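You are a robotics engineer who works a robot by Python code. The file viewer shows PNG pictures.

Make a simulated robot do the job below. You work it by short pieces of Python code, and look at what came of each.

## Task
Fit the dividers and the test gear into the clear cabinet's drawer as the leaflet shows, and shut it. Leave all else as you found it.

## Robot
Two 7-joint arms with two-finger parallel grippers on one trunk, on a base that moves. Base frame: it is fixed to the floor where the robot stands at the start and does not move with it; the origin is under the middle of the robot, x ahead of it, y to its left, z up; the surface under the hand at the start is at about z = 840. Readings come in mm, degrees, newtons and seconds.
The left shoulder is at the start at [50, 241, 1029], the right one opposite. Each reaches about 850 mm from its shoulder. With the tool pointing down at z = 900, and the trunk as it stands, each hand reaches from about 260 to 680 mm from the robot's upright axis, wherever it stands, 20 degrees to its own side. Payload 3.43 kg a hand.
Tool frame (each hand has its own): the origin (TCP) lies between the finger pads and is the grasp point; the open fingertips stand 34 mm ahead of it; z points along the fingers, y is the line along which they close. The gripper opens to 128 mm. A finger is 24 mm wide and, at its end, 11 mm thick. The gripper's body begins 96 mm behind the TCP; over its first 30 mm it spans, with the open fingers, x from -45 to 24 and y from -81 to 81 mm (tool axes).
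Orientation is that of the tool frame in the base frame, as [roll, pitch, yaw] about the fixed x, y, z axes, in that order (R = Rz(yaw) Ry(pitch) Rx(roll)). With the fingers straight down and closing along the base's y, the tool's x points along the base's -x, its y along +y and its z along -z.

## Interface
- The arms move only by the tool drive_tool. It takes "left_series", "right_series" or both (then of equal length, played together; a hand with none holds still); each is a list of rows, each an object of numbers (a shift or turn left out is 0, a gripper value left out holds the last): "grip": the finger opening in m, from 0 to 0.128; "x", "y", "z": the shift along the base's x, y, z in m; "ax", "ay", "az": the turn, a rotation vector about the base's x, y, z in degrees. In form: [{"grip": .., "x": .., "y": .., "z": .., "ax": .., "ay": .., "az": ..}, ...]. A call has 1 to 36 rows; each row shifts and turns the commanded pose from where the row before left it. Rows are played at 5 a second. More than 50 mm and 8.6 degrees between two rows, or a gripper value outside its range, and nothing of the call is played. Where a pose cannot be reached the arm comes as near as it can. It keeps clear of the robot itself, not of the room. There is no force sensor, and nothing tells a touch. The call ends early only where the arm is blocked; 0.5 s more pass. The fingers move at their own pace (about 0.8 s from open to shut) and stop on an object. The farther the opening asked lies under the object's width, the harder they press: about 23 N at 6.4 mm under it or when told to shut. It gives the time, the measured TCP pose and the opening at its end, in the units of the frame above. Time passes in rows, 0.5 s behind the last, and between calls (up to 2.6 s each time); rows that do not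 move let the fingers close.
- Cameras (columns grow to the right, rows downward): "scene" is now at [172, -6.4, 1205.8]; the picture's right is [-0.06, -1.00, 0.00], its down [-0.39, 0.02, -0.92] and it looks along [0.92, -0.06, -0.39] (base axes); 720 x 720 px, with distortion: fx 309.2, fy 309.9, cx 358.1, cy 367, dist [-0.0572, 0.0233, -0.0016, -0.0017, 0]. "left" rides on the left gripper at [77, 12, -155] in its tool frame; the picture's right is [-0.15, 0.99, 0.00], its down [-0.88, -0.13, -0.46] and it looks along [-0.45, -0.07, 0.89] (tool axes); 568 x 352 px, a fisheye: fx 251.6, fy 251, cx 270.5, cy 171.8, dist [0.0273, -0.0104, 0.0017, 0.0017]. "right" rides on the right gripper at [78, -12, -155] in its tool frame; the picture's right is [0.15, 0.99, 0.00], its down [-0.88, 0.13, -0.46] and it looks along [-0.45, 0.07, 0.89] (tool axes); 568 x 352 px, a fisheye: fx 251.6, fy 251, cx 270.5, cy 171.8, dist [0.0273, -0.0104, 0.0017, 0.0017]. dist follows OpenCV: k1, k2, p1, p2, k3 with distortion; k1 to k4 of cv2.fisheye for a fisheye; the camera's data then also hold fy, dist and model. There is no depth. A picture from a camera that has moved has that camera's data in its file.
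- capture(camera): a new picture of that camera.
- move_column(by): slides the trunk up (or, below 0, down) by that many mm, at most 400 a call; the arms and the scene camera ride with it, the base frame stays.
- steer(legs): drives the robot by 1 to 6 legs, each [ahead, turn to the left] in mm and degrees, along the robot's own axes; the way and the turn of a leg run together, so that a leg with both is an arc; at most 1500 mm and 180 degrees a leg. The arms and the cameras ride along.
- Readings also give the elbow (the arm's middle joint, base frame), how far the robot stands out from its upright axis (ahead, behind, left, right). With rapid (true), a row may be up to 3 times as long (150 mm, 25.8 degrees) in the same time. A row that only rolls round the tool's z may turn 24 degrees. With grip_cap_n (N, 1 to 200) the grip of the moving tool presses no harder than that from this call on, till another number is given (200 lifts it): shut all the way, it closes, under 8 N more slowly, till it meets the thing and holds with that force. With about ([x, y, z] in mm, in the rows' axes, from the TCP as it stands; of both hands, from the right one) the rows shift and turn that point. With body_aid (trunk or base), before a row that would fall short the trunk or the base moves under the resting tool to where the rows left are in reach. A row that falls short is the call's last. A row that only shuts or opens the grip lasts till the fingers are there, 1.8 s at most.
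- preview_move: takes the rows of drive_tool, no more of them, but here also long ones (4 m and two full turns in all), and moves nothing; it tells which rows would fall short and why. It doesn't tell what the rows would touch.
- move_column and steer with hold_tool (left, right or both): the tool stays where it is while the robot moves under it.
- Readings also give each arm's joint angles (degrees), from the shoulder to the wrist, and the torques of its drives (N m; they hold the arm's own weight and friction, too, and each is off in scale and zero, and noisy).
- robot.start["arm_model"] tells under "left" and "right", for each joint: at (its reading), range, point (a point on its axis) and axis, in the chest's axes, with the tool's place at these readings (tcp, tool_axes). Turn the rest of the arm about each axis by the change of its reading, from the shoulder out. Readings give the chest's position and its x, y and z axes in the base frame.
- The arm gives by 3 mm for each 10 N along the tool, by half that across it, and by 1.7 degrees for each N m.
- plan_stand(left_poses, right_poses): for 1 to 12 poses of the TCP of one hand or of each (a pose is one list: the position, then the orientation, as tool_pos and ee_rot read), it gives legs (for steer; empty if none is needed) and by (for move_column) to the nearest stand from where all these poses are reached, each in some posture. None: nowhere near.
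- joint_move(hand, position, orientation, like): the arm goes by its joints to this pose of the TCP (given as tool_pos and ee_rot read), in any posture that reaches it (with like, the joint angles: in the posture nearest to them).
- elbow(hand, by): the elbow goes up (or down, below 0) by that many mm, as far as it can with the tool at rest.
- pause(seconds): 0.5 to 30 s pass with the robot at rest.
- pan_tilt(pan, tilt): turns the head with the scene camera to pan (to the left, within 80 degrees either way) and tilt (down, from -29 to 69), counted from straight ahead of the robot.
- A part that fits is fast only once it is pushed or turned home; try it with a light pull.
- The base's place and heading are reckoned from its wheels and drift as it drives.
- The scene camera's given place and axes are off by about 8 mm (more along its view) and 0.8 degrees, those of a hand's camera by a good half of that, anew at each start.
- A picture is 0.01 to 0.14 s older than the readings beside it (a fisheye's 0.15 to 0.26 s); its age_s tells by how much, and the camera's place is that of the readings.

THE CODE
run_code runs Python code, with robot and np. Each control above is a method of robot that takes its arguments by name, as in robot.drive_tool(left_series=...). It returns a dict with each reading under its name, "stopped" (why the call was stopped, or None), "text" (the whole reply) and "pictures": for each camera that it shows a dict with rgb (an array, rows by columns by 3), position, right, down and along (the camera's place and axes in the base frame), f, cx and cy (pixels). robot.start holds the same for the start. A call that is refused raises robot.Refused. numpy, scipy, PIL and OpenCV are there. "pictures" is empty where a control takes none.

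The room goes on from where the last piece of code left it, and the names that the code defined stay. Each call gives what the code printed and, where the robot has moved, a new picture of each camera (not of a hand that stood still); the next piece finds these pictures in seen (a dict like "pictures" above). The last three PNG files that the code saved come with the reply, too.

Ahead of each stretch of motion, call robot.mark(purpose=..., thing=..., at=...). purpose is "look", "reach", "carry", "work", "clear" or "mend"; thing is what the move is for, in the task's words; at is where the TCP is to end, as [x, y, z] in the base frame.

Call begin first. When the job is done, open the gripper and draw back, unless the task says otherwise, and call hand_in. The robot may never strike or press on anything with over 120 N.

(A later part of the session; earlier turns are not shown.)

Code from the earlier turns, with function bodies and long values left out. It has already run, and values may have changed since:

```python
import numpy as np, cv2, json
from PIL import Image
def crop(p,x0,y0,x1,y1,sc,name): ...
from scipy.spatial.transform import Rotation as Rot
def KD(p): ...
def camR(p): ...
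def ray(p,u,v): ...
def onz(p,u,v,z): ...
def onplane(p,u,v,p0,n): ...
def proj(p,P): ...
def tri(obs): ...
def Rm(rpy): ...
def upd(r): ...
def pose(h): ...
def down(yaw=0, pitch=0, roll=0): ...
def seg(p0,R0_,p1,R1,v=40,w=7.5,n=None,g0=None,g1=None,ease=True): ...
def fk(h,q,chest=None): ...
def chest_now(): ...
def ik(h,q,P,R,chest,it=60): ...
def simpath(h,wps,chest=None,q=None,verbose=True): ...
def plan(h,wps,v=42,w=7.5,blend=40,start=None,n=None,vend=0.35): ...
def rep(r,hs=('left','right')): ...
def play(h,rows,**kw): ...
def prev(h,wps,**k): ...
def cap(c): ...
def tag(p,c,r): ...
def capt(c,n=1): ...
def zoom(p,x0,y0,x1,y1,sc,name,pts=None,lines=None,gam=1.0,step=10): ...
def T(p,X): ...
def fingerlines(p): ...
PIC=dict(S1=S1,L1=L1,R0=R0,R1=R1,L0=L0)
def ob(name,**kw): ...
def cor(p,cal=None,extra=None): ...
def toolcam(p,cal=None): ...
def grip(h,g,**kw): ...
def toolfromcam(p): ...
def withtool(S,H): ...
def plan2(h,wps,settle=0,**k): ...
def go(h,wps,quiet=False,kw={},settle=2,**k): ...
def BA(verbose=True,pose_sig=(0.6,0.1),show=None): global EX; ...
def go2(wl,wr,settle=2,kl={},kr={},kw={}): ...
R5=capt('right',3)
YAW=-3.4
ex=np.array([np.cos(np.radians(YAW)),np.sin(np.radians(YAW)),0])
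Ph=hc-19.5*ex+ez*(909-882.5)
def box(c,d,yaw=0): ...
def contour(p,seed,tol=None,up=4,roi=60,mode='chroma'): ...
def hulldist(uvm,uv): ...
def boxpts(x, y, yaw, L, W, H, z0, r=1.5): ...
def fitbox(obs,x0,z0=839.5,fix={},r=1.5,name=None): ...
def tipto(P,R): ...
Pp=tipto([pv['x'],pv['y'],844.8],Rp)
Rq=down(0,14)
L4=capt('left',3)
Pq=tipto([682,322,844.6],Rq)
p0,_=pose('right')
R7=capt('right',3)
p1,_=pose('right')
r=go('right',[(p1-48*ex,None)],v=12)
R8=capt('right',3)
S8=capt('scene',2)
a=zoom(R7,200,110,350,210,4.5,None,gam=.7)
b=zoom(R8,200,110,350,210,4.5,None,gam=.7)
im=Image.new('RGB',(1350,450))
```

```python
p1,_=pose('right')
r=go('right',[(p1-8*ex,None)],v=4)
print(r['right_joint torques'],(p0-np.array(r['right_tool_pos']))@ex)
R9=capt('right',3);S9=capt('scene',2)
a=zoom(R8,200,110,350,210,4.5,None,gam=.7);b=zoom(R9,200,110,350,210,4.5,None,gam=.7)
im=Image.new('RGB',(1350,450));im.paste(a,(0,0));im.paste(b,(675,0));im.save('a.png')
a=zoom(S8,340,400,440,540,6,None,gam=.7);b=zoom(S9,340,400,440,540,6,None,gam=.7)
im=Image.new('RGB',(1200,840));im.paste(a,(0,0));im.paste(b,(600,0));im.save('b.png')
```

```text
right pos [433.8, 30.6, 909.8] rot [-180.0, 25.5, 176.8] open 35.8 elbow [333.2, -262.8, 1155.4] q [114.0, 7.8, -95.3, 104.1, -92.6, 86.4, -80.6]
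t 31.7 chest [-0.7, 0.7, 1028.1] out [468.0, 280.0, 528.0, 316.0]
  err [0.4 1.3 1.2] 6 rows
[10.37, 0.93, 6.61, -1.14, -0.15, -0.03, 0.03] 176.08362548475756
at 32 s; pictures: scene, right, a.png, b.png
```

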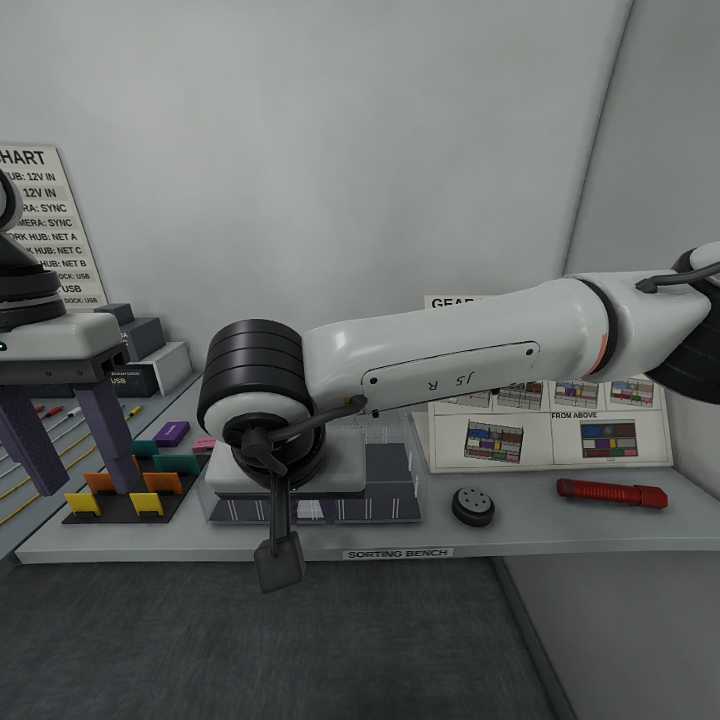

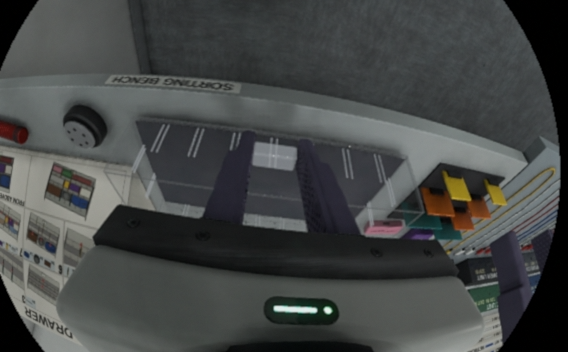

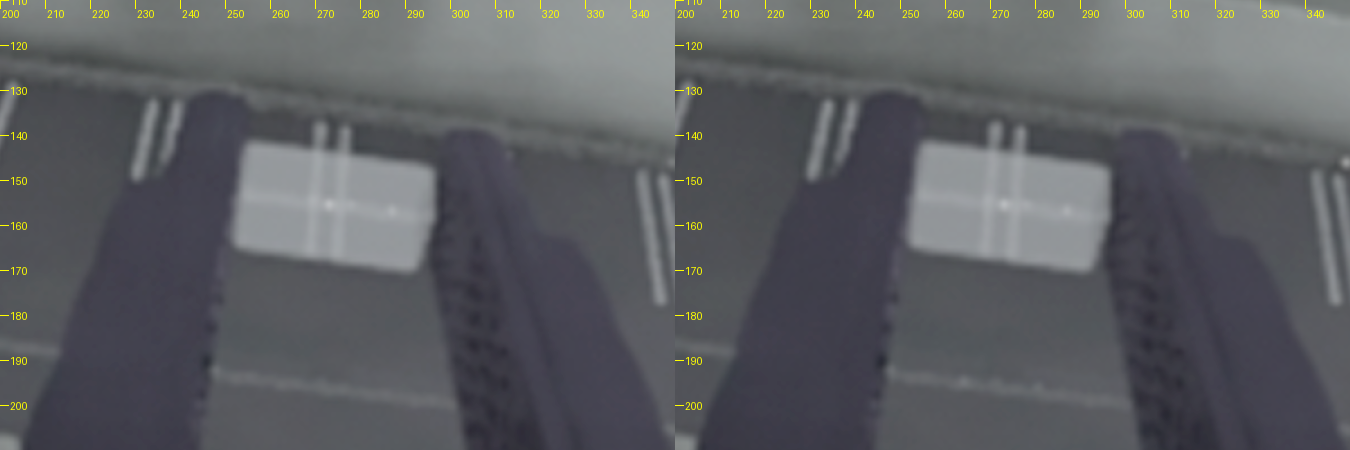

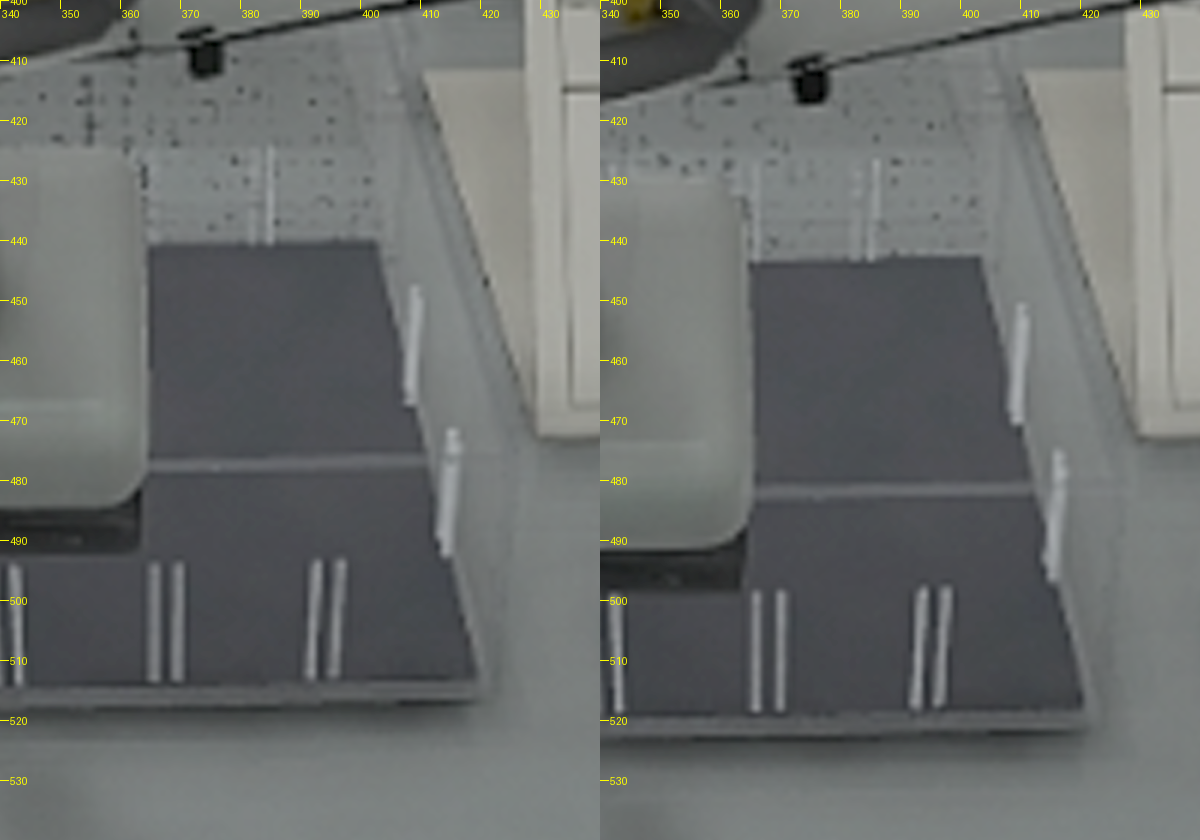

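```python
zoom(L4,0,0,150,300,3.5,'a.png',gam=.8)
q=cor(L4)
for uv in[(39,250),(30,200),(20,270),(80,60),(130,20),(133,110),(60,130)]:
    d=ray(q,*uv);o=q['position'];print(uv,[ (o+d*(y-o[1])/d[1]).round().tolist() for y in(150,0,-150)])
q=cor(S9)
print('wall top',onplane(q,380,481.5,[632-176,-110,0],ex))
print('front floor',onz(q,421,518,850),'back',onz(q,403.5,442.7,850))
print('side ribs',onz(q,409,470.5,850),onz(q,415.5,497,850))
for b in [(170,110),(200,110)]:
  for dz in(100,200):
    ch=(np.array([b[0],b[1],1029+dz]),Rot.from_euler('z',YAW,degrees=True).as_matrix())
    print('--',b,dz)
    simpath('right',[([b[0]+480,b[1]-120,1100],down(-50)),([757,13,1000],down(-93.4)),([757,13,1050],down(-93.4)),([555,25,960],down(-93.4)),([500,28,915],down(-93.4)),([472,-195,882],down(-93)),([480,-400,882],down(-100))],chest=ch)
```

```text
(39, 250) [[397.0, 150.0, 947.0], [259.0, 0.0, 887.0], [122.0, -150.0, 827.0]]
(30, 200) [[360.0, 150.0, 909.0], [184.0, 0.0, 807.0], [8.0, -150.0, 706.0]]
(20, 270) [[388.0, 150.0, 966.0], [242.0, 0.0, 925.0], [96.0, -150.0, 885.0]]
(80, 60) [[193.0, 150.0, 579.0], [-161.0, 0.0, 127.0], [-515.0, -150.0, -326.0]]
(130, 20) [[77.0, 150.0, 116.0], [-401.0, 0.0, -831.0], [-879.0, -150.0, -1778.0]]
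(133, 110) [[399.0, 150.0, 762.0], [265.0, 0.0, 504.0], [131.0, -150.0, 246.0]]
(60, 130) [[328.0, 150.0, 813.0], [117.0, 0.0, 609.0], [-93.0, -150.0, 405.0]]
wall top [459.1 -58.4 918.7]
front floor [ 457.4 -116.3  850. ] back [ 622.8 -125.2  850. ]
side ribs [ 550.  -119.6  850. ] [ 494.4 -117.3  850. ]
-- (170, 110) 100
[ 650.  -10. 1100.] q [115.8  20.  -90.6  75.9 -68.1 103.6 -75. ] elbow [ 468.5 -236.8 1258.3] ymin -237 err 0.0 0.0
[ 757.   13. 1000.] q [104.9   3.4 -99.7  44.  -73.3  94.7 -49.9] elbow [ 506.2 -150.  1205.7] ymin -232 err 0.0 0.0
[ 757.   13. 1050.] q [108.9   0.1 -98.5  36.6 -72.  100.2 -53.4] elbow [ 500.5 -132.2 1226.6] ymin -149 err 0.0 0.0
[555.  25. 960.] q [109.7  25.  -99.5 108.4 -73.3  83.7  -9. ] elbow [ 471.9 -262.7 1223.4] ymin -263 err 0.0 0.0
[500.  28. 915.] q [ 107.3   25.5 -102.7  120.7  -79.    77.9    2.3] elbow [ 474.8 -265.7 1210.3] ymin -266 err 0.0 0.0
[ 472. -195.  882.] q [ 109.3   73.6 -113.6  134.4  -89.7   82.7  -30.7] elbow [ 290.1 -431.3 1156.2] ymin -431 err 0.0 0.0
[ 480. -400.  882.] q [ 112.2   94.9 -112.8  110.   -92.    90.   -67.9] elbow [ 182.5 -443.2 1118.6] ymin -444 err 0.0 0.0
-- (170, 110) 200
[ 650.  -10. 1100.] q [107.4  23.6 -95.1  86.  -74.3  93.1 -71.3] elbow [ 478.1 -255.7 1314.5] ymin -256 err 0.0 0.0
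[ 757.   13. 1000.] q [  95.9    5.5 -102.    49.6  -78.1   85.2  -47.1] elbow [ 513.7 -162.3 1256.8] ymin -250 err 0.0 0.0
[ 757.   13. 1050.] q [ 100.3    5.  -100.3   48.1  -76.1   90.   -47.9] elbow [ 510.8 -159.4 1281.1] ymin -162 err 0.0 0.0
[555.  25. 960.] q [  99.3   23.8 -106.3  109.4  -86.    75.4   -6.1] elbow [ 487.1 -258.3 1270.2] ymin -258 err 0.0 0.0
[500.  28. 915.] q [  95.4   23.3 -110.9  118.9  -94.8   71.2    5.5] elbow [ 490.4 -256.  1249.3] ymin -259 err 0.0 0.0
[ 472. -195.  882.] q [ 100.    68.3 -126.4  129.8 -105.2   67.1  -27. ] elbow [ 318.3 -422.9 1239.8] ymin -423 err 0.0 0.0
[ 480. -400.  882.] q [ 105.7   91.  -126.2  106.2  -96.2   70.4  -67. ] elbow [ 200.8 -444.1 1220.5] ymin -444 err 0.0 0.0
-- (200, 110) 100
[ 680.  -10. 1100.] q [115.8  20.  -90.6  75.9 -68.1 103.6 -75. ] elbow [ 498.5 -236.8 1258.3] ymin -237 err 0.0 0.0
[ 757.   13. 1000.] q [106.6   9.5 -99.6  58.4 -72.6  93.  -42.1] elbow [ 530.2 -183.1 1214.2] ymin -234 err 0.0 0.0
[ 757.   13. 1050.] q [110.7   7.4 -97.8  52.9 -70.6  98.4 -44.5] elbow [ 524.9 -171.3 1235.8] ymin -182 err 0.0 0.0
[555.  25. 960.] q [111.1  26.1 -99.3 114.7 -72.7  82.5  -4.1] elbow [ 497.1 -268.2 1229.1] ymin -268 err 0.0 0.0
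[500.  28. 915.] q [ 108.5   25.5 -102.7  126.5  -79.    76.7    7.8] elbow [ 502.9 -265.5 1216.4] ymin -269 err 0.0 0.0
[ 472. -195.  882.] q [ 111.1   78.1 -115.2  140.4  -90.8   83.8  -29. ] elbow [ 297.1 -437.4 1150.4] ymin -437 err 0.0 0.0
[ 480. -400.  882.] q [ 113.9  101.2 -112.6  115.   -93.7   92.7  -68.8] elbow [ 182.1 -438.7 1104.9] ymin -444 err 0.0 0.0
-- (200, 110) 200
[ 680.  -10. 1100.] q [107.4  23.6 -95.1  86.  -74.3  93.1 -71.3] elbow [ 508.1 -255.7 1314.5] ymin -256 err 0.0 0.0
[ 757.   13. 1000.] q [  97.4   11.  -102.3   62.7  -78.5   83.8  -39.7] elbow [ 538.7 -191.7 1264.6] ymin -252 err 0.0 0.0
[ 757.   13. 1050.] q [ 101.8   10.8 -100.3   61.5  -76.    88.6  -40.4] elbow [ 535.2 -190.  1288.5] ymin -192 err 0.0 0.0
[555.  25. 960.] q [  99.9   24.7 -106.7  115.8  -87.2   74.9   -0.6] elbow [ 514.6 -262.8 1273.3] ymin -263 err 0.0 0.0
[500.  28. 915.] q [  95.6   23.1 -111.6  124.5  -96.9   71.1   11.6] elbow [ 520.7 -255.1 1250.2] ymin -263 err 0.0 0.0
[ 472. -195.  882.] q [ 101.9   72.1 -130.2  135.5 -108.9   67.5  -24.5] elbow [ 328.5 -429.9 1238.9] ymin -430 err 0.0 0.0
[ 480. -400.  882.] q [ 108.6   97.8 -127.8  111.1  -99.6   73.   -67.8] elbow [ 196.4 -441.1 1208.9] ymin -444 err 0.0 0.0
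at 32 s; pictures: a.png
```

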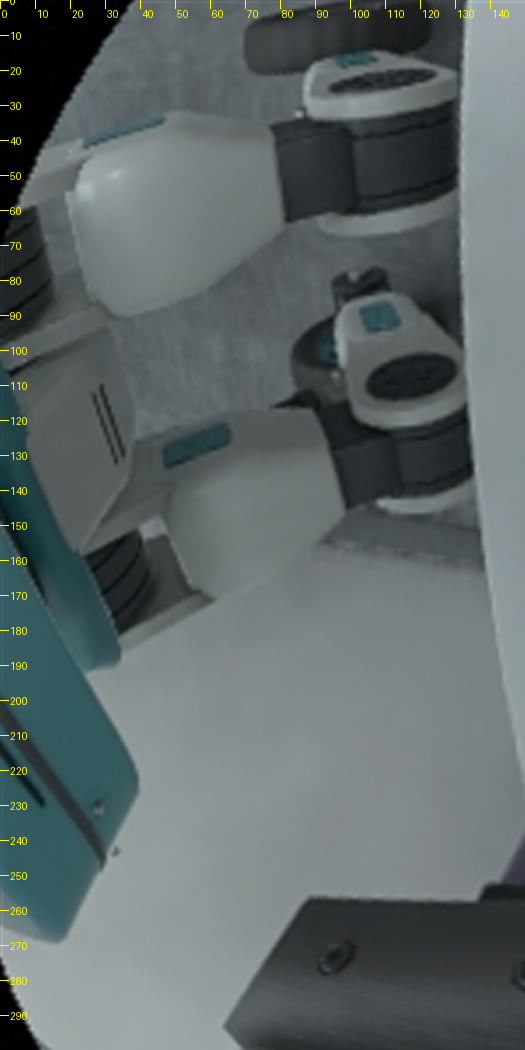

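```python
robot.mark(purpose='clear',thing='drawer handle',at=[500,-70,995])
r=grip('right',54)
p1,_=pose('right')
r=go('right',[(p1+[-10,0,70],down(-12,18),54),([500,-70,995],down(-90,0),34)],v=40,blend=25)
R10=capt('right',4);S10=capt('scene',4)
zoom(R10,130,0,440,240,3.6,'a.png',gam=.8)
```

```text
right opening 54.0 [434.0, 30.8, 909.9] None
right pos [499.3, -70.9, 994.0] rot [-179.9, 0.2, 90.0] open 34.1 elbow [323.1, -303.0, 1164.9] q [116.9, 15.1, -94.5, 70.1, -66.3, 101.5, -33.7]
t 35.9 chest [-1.0, 0.9, 1028.2] out [565.0, 280.0, 528.0, 367.0]
  err [-0.7 -0.9 -1. ] 16 rows
at 36 s; pictures: scene, right, a.png
```

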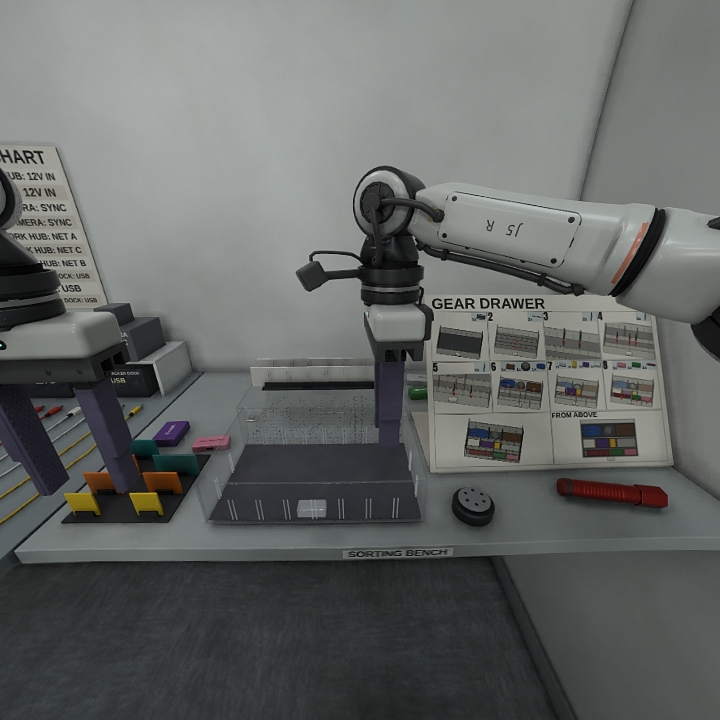

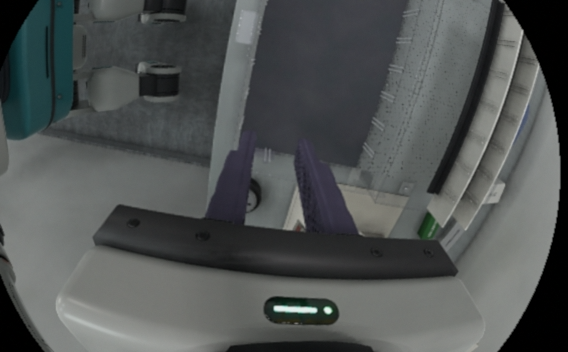

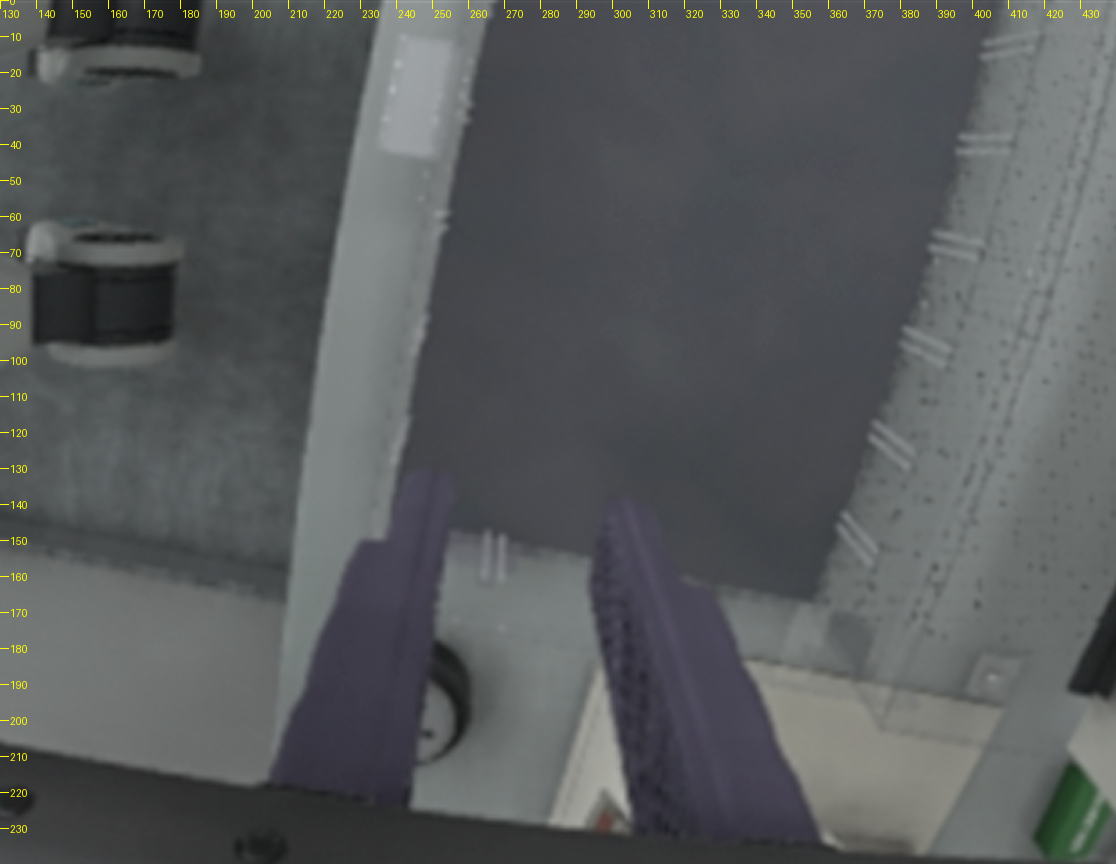

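```python
S10=capt('scene',12)
q=cor(S10)
K,D=KD(S10)
cs=np.array([[424.3,295.3],[653,294.3],[673.3,465.6],[430,473.3]],float)
un=cv2.undistortPoints(cs.reshape(-1,1,2),K,D,P=K)[:,0]
Wd,Hd=1400,980
Hm=cv2.getPerspectiveTransform(np.float32([[0,0],[Wd,0],[Wd,Hd],[0,Hd]]),np.float32(un))
gx,gy=np.meshgrid(np.arange(Wd),np.arange(Hd));g=np.stack([gx,gy,np.ones_like(gx)],-1).reshape(-1,3)@Hm.T;g=g/g[:,2:]
n=(g@np.linalg.inv(K).T)
uv=cv2.projectPoints(n.reshape(-1,1,3),np.zeros(3),np.zeros(3),K,D)[0].reshape(Hd,Wd,2).astype(np.float32)
lf=cv2.remap(S10['rgb'],uv[...,0],uv[...,1],cv2.INTER_LANCZOS4).astype(float)
lf=np.clip((lf+0.8*(lf-cv2.GaussianBlur(lf,(0,0),5)))*1.5,0,255).astype(np.uint8)
Image.fromarray(lf).save('a.png')
zoom(R10,400,0,560,280,3.8,'b.png',gam=.8)
zoom(S10,185,345,440,535,4.8,'c.png',gam=.8)
```

```text
at 36 s; pictures: a.png, b.png, c.png
```

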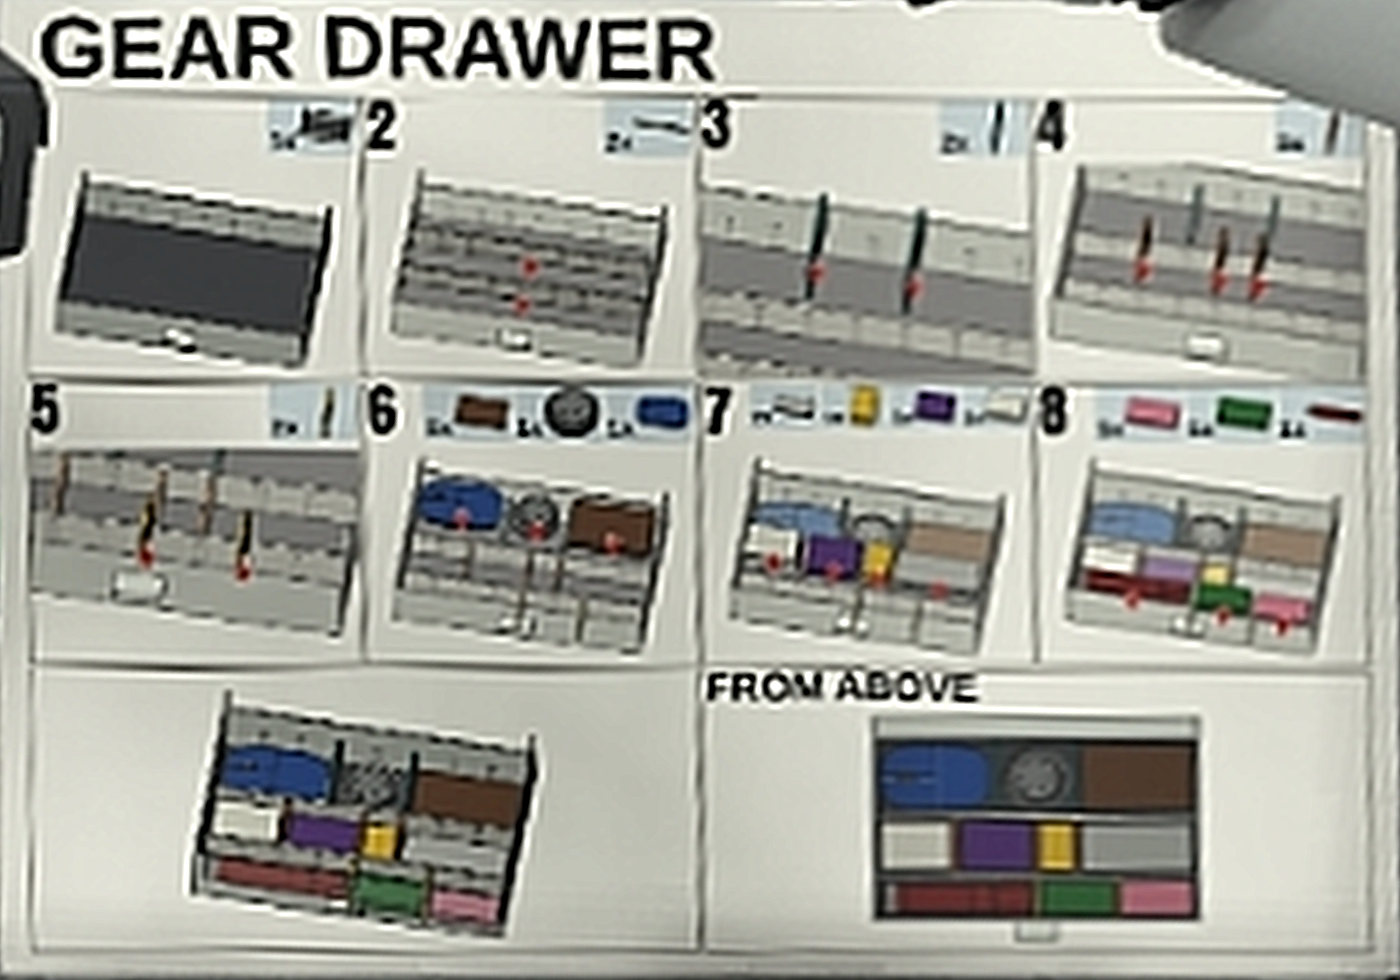

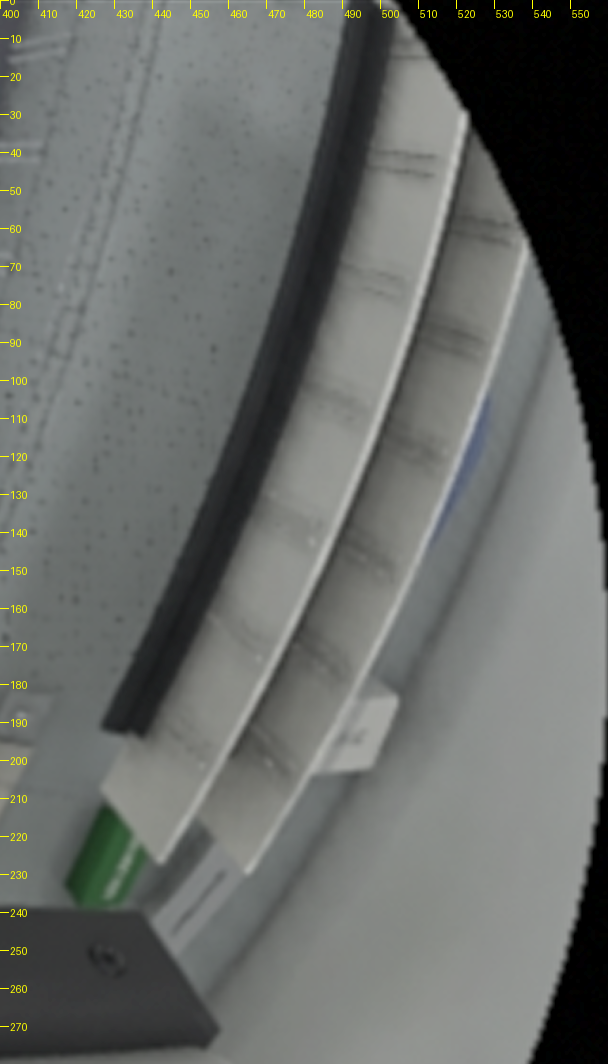

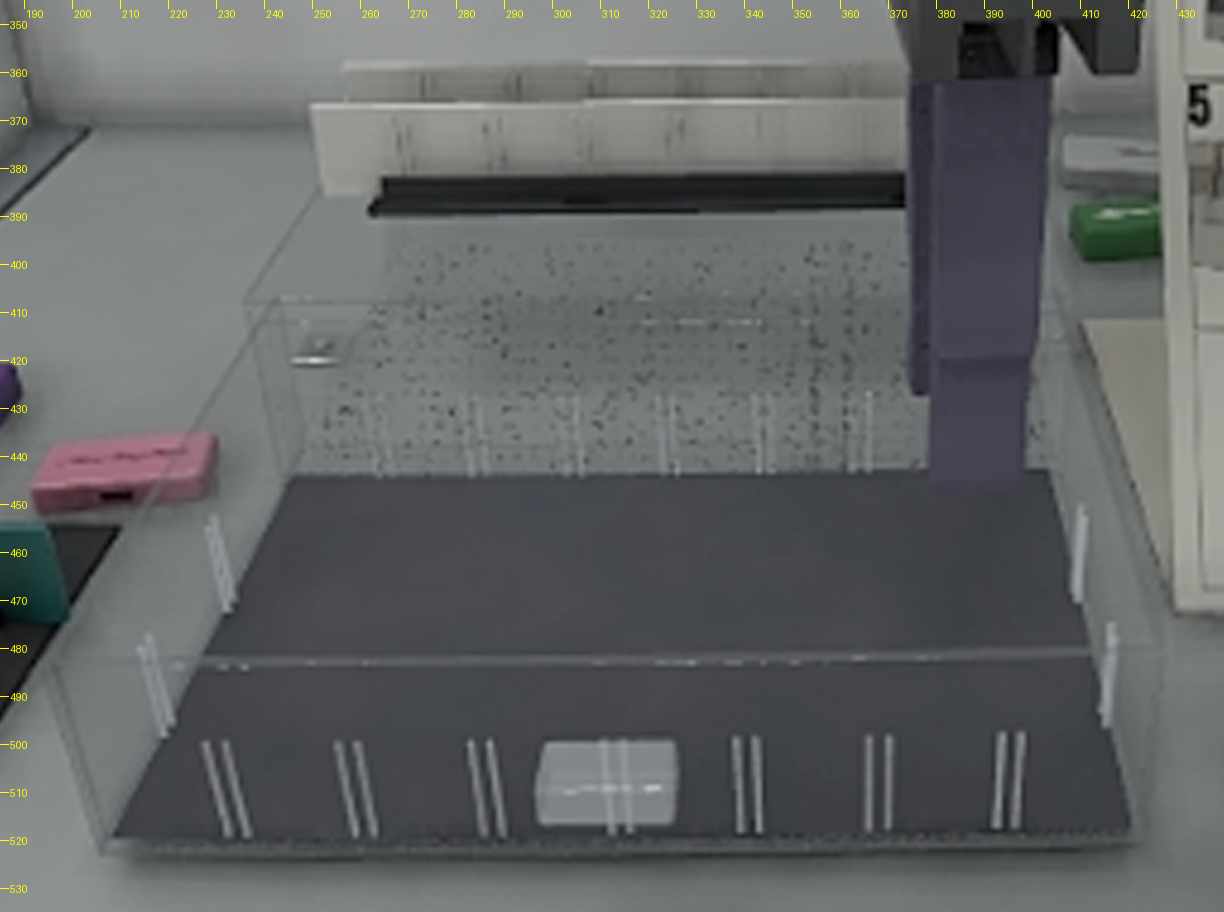

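```python
PIC.update(R10=R10,S10=S10)
robot.mark(purpose='reach',thing='long dividers on top of the cabinet',at=[700,10,1095])
r=upd(robot.move_column(by=100));rep(r)
r=upd(robot.steer(legs=[[0,29.5],[227,0],[0,-32.8]]));rep(r);print(r['text'])
r=upd(robot.pan_tilt(pan=-12,tilt=50));print(r['head pan, tilt'])
```

```text
left pos [420.9, 249.2, 1100.2] rot [179.7, 0.2, -179.8] open 62.4 elbow [230.4, 465.5, 1245.0] q [122.8, 49.6, -94.7, 99.6, 114.5, -106.3, 52.8]
right pos [498.8, -70.5, 1092.7] rot [-179.8, 0.3, 90.2] open 34.1 elbow [322.5, -301.6, 1264.1] q [116.8, 15.2, -94.6, 70.4, -66.4, 101.3, -33.7]
t 37.6 chest [0.6, 0.4, 1128.9] out [565.0, 280.0, 529.0, 368.0]
left pos [636.0, 337.2, 1099.9] rot [179.7, 0.2, 177.0] open 62.4 elbow [457.6, 560.9, 1243.5] q [122.8, 49.7, -94.6, 99.6, 114.5, -106.4, 52.8]
right pos [696.8, 12.0, 1094.4] rot [-179.8, 0.3, 86.4] open 34.1 elbow [507.3, -211.7, 1262.7] q [116.7, 15.3, -94.5, 70.4, -66.4, 101.3, -33.3]
t 42.5 chest [202.3, 112.6, 1129.6] out [565.0, 280.0, 529.0, 368.0]
clock: 42.5
left_tool_pos: [636.0, 337.2, 1099.9]
left_ee_rot: [179.7, 0.2, 177.0]
left_opening: 62.4
left_joint angles: [122.8, 49.7, -94.6, 99.6, 114.5, -106.4, 52.8]
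left_joint torques: [10.94, -3.69, 6.73, -2.79, -0.05, 0.02, 0.03]
left_elbow: [457.6, 560.9, 1243.5]
right_tool_pos: [696.8, 12.0, 1094.4]
right_ee_rot: [-179.8, 0.3, 86.4]
right_opening: 34.1
right_joint angles: [116.7, 15.3, -94.5, 70.4, -66.4, 101.3, -33.3]
right_joint torques: [13.19, 0.59, 5.5, -1.81, -0.23, 0.04, 0.07]
right_elbow: [507.3, -211.7, 1262.7]
trunk travel left (down, up): [-301.0, 100.0]
robot x, y, heading: [199.1, 113.2, -3.5]
stands out: [565.0, 280.0, 529.0, 368.0]
chest position: [202.3, 112.6, 1129.6]
chest axes: [[0.9983, -0.0578, 0.0001], [0.0578, 0.9983, -0.0004], [-0.0001, 0.0004, 1.0]]
head pan, tilt: [-3.6, 23.2]
[-11.9, 49.9]
at 44 s; pictures: scene, right, left
```

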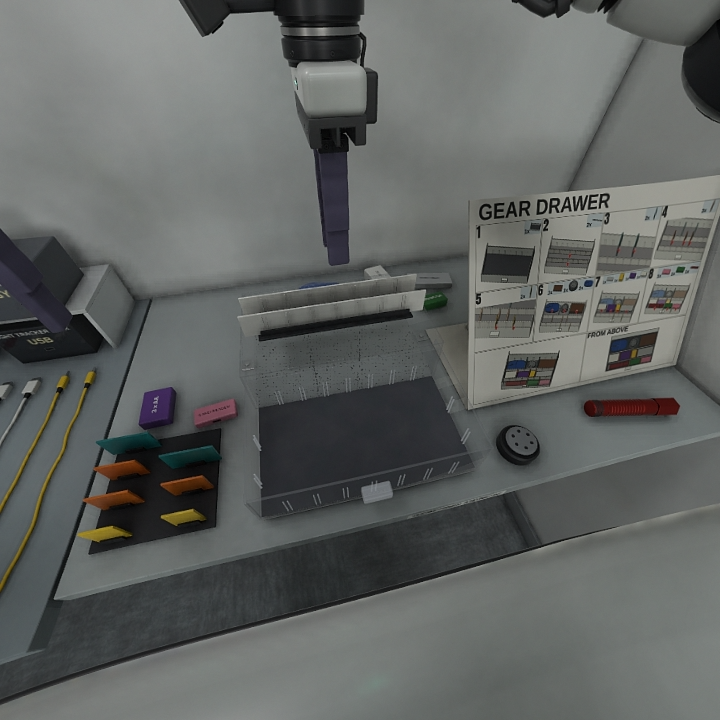

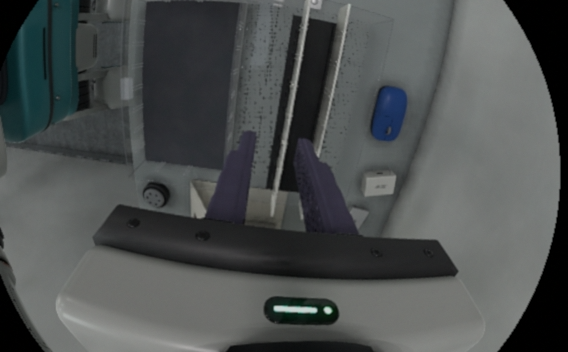

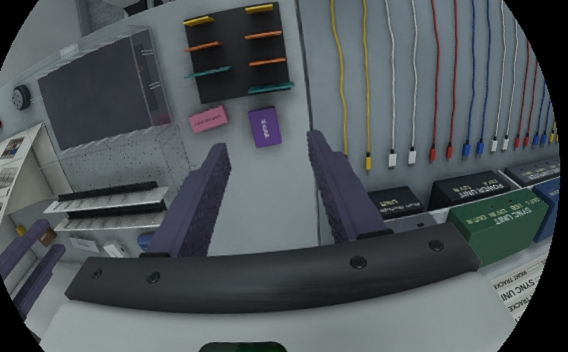

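```python
S11=capt('scene',6);R11=capt('right',5);L11=capt('left',5)
zoom(S11,225,255,495,530,4.2,'a.png',gam=.8)
zoom(R11,110,0,430,235,3.8,'b.png',gam=.8)
zoom(L11,0,0,310,275,3.9,'c.png',gam=.8)
```

```text
at 44 s; pictures: a.png, b.png, c.png
```

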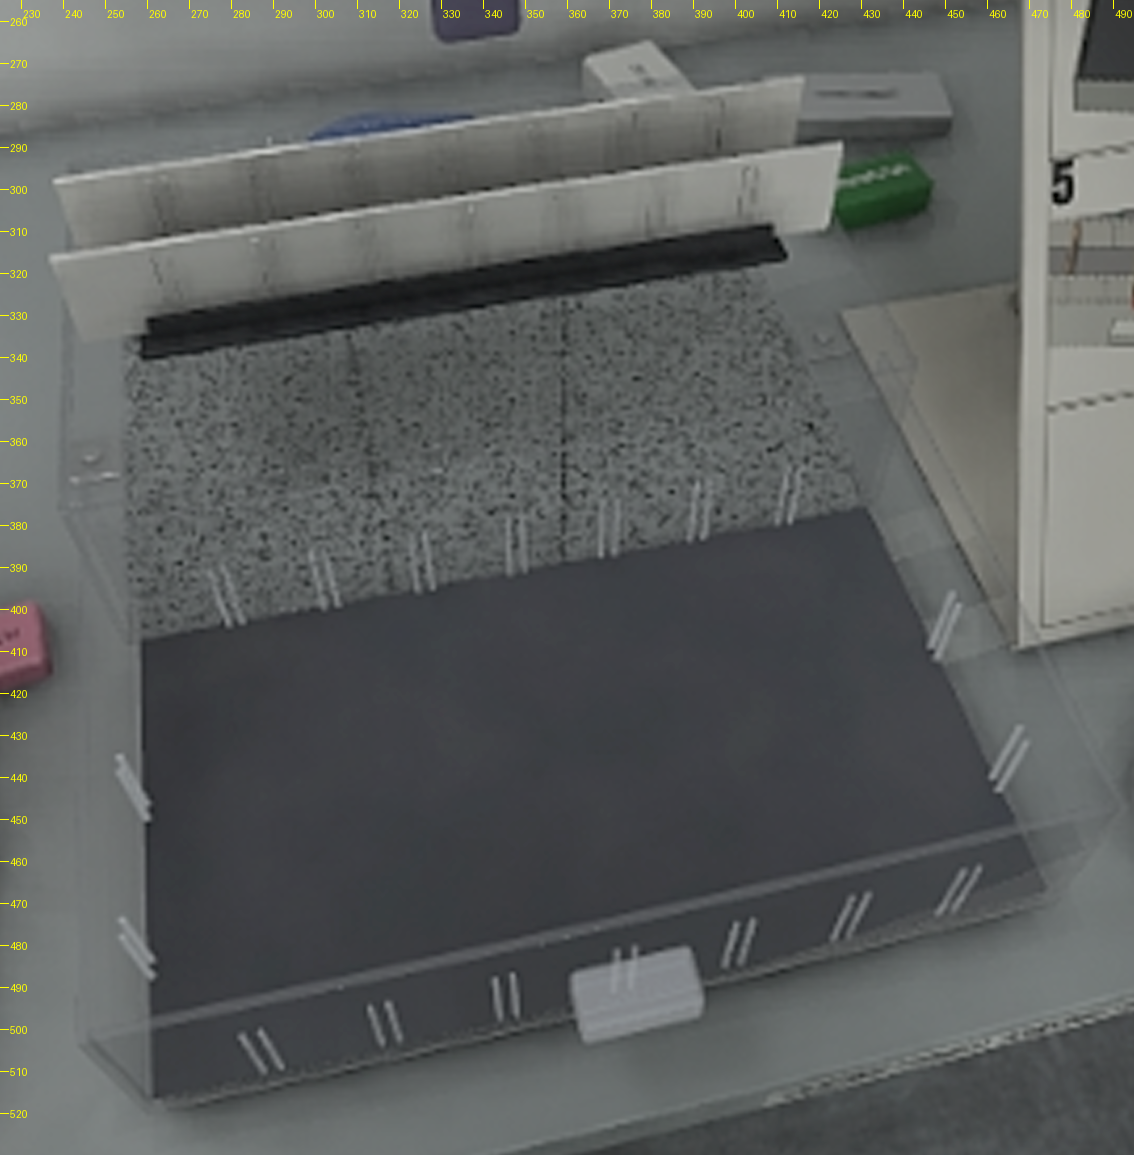

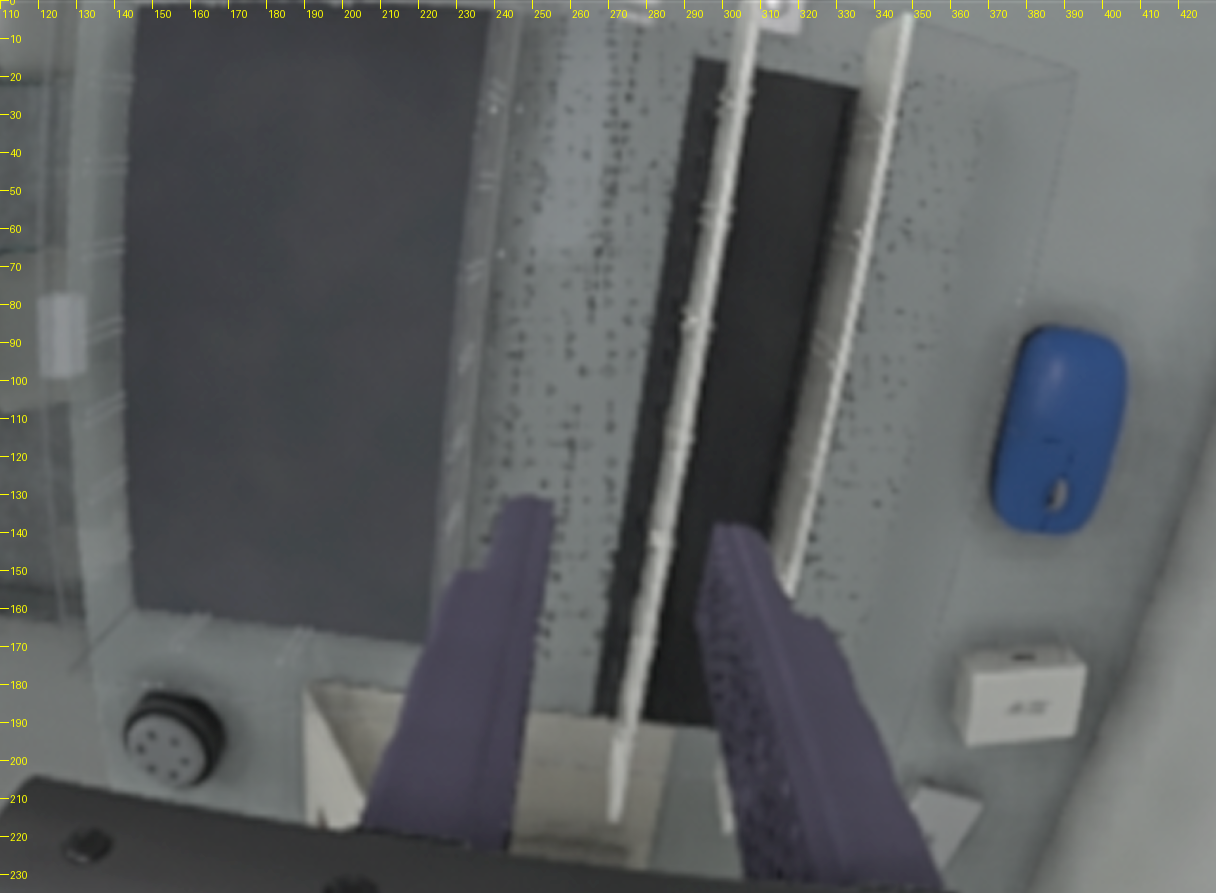

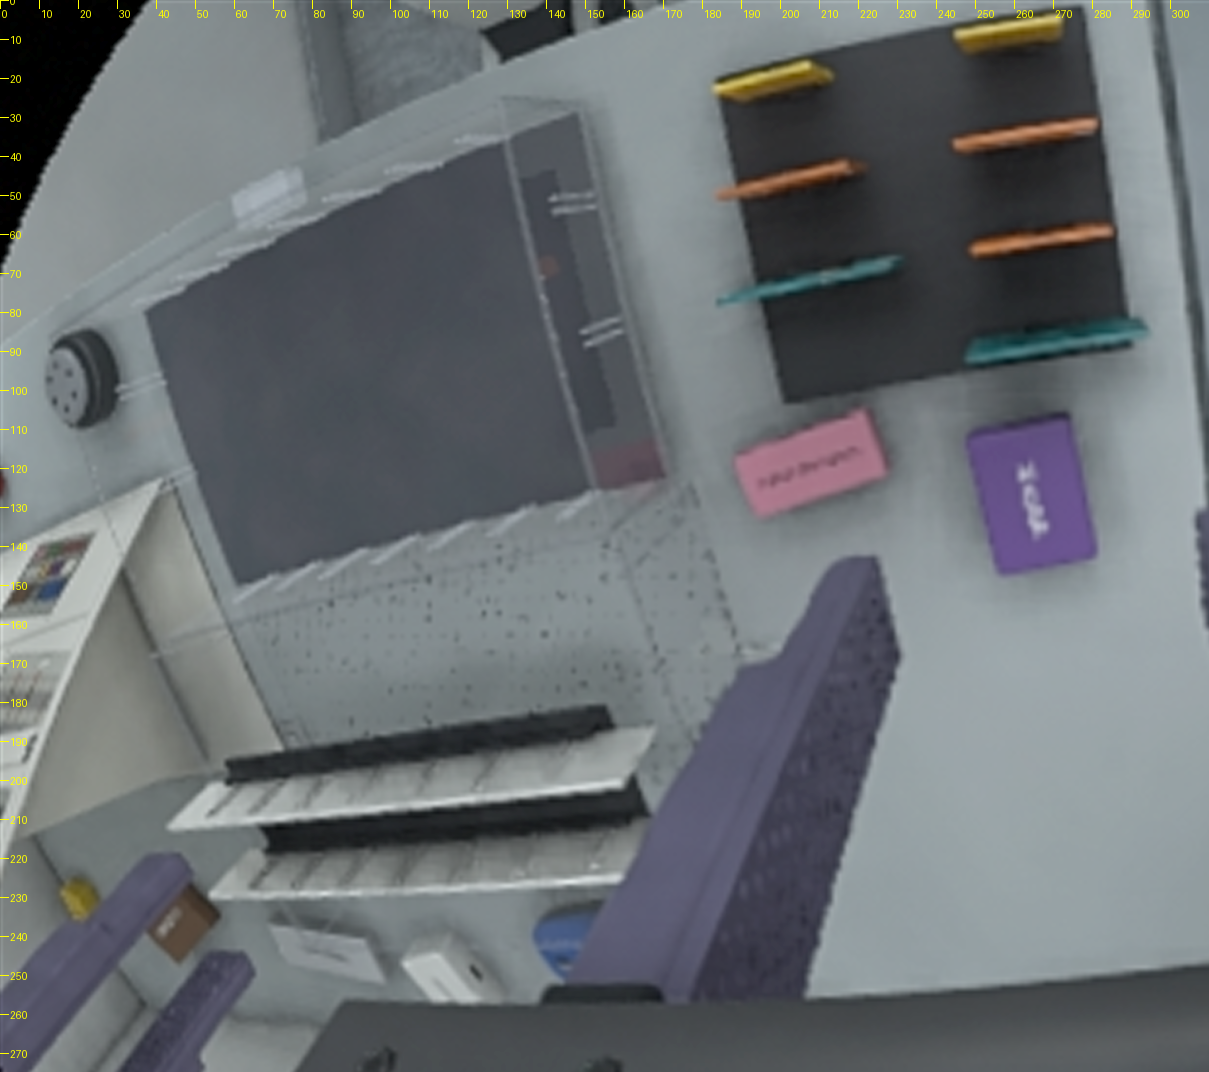

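```python
zoom(S11,65,380,245,565,6,'a.png',gam=.8)
a=zoom(S11,490,415,550,475,8,None,gam=.7);b=zoom(R11,135,170,180,215,10.67,None,gam=.7);c=zoom(R5,205,15,275,85,6.86,None,gam=.7);d=zoom(S10,445,478,505,538,8,None,gam=.7)
im=Image.new('RGB',(960,960));im.paste(a,(0,0));im.paste(b,(480,0));im.paste(c,(0,480));im.paste(d,(480,480));im.save('b.png')
```

```text
at 44 s; pictures: a.png, b.png
```

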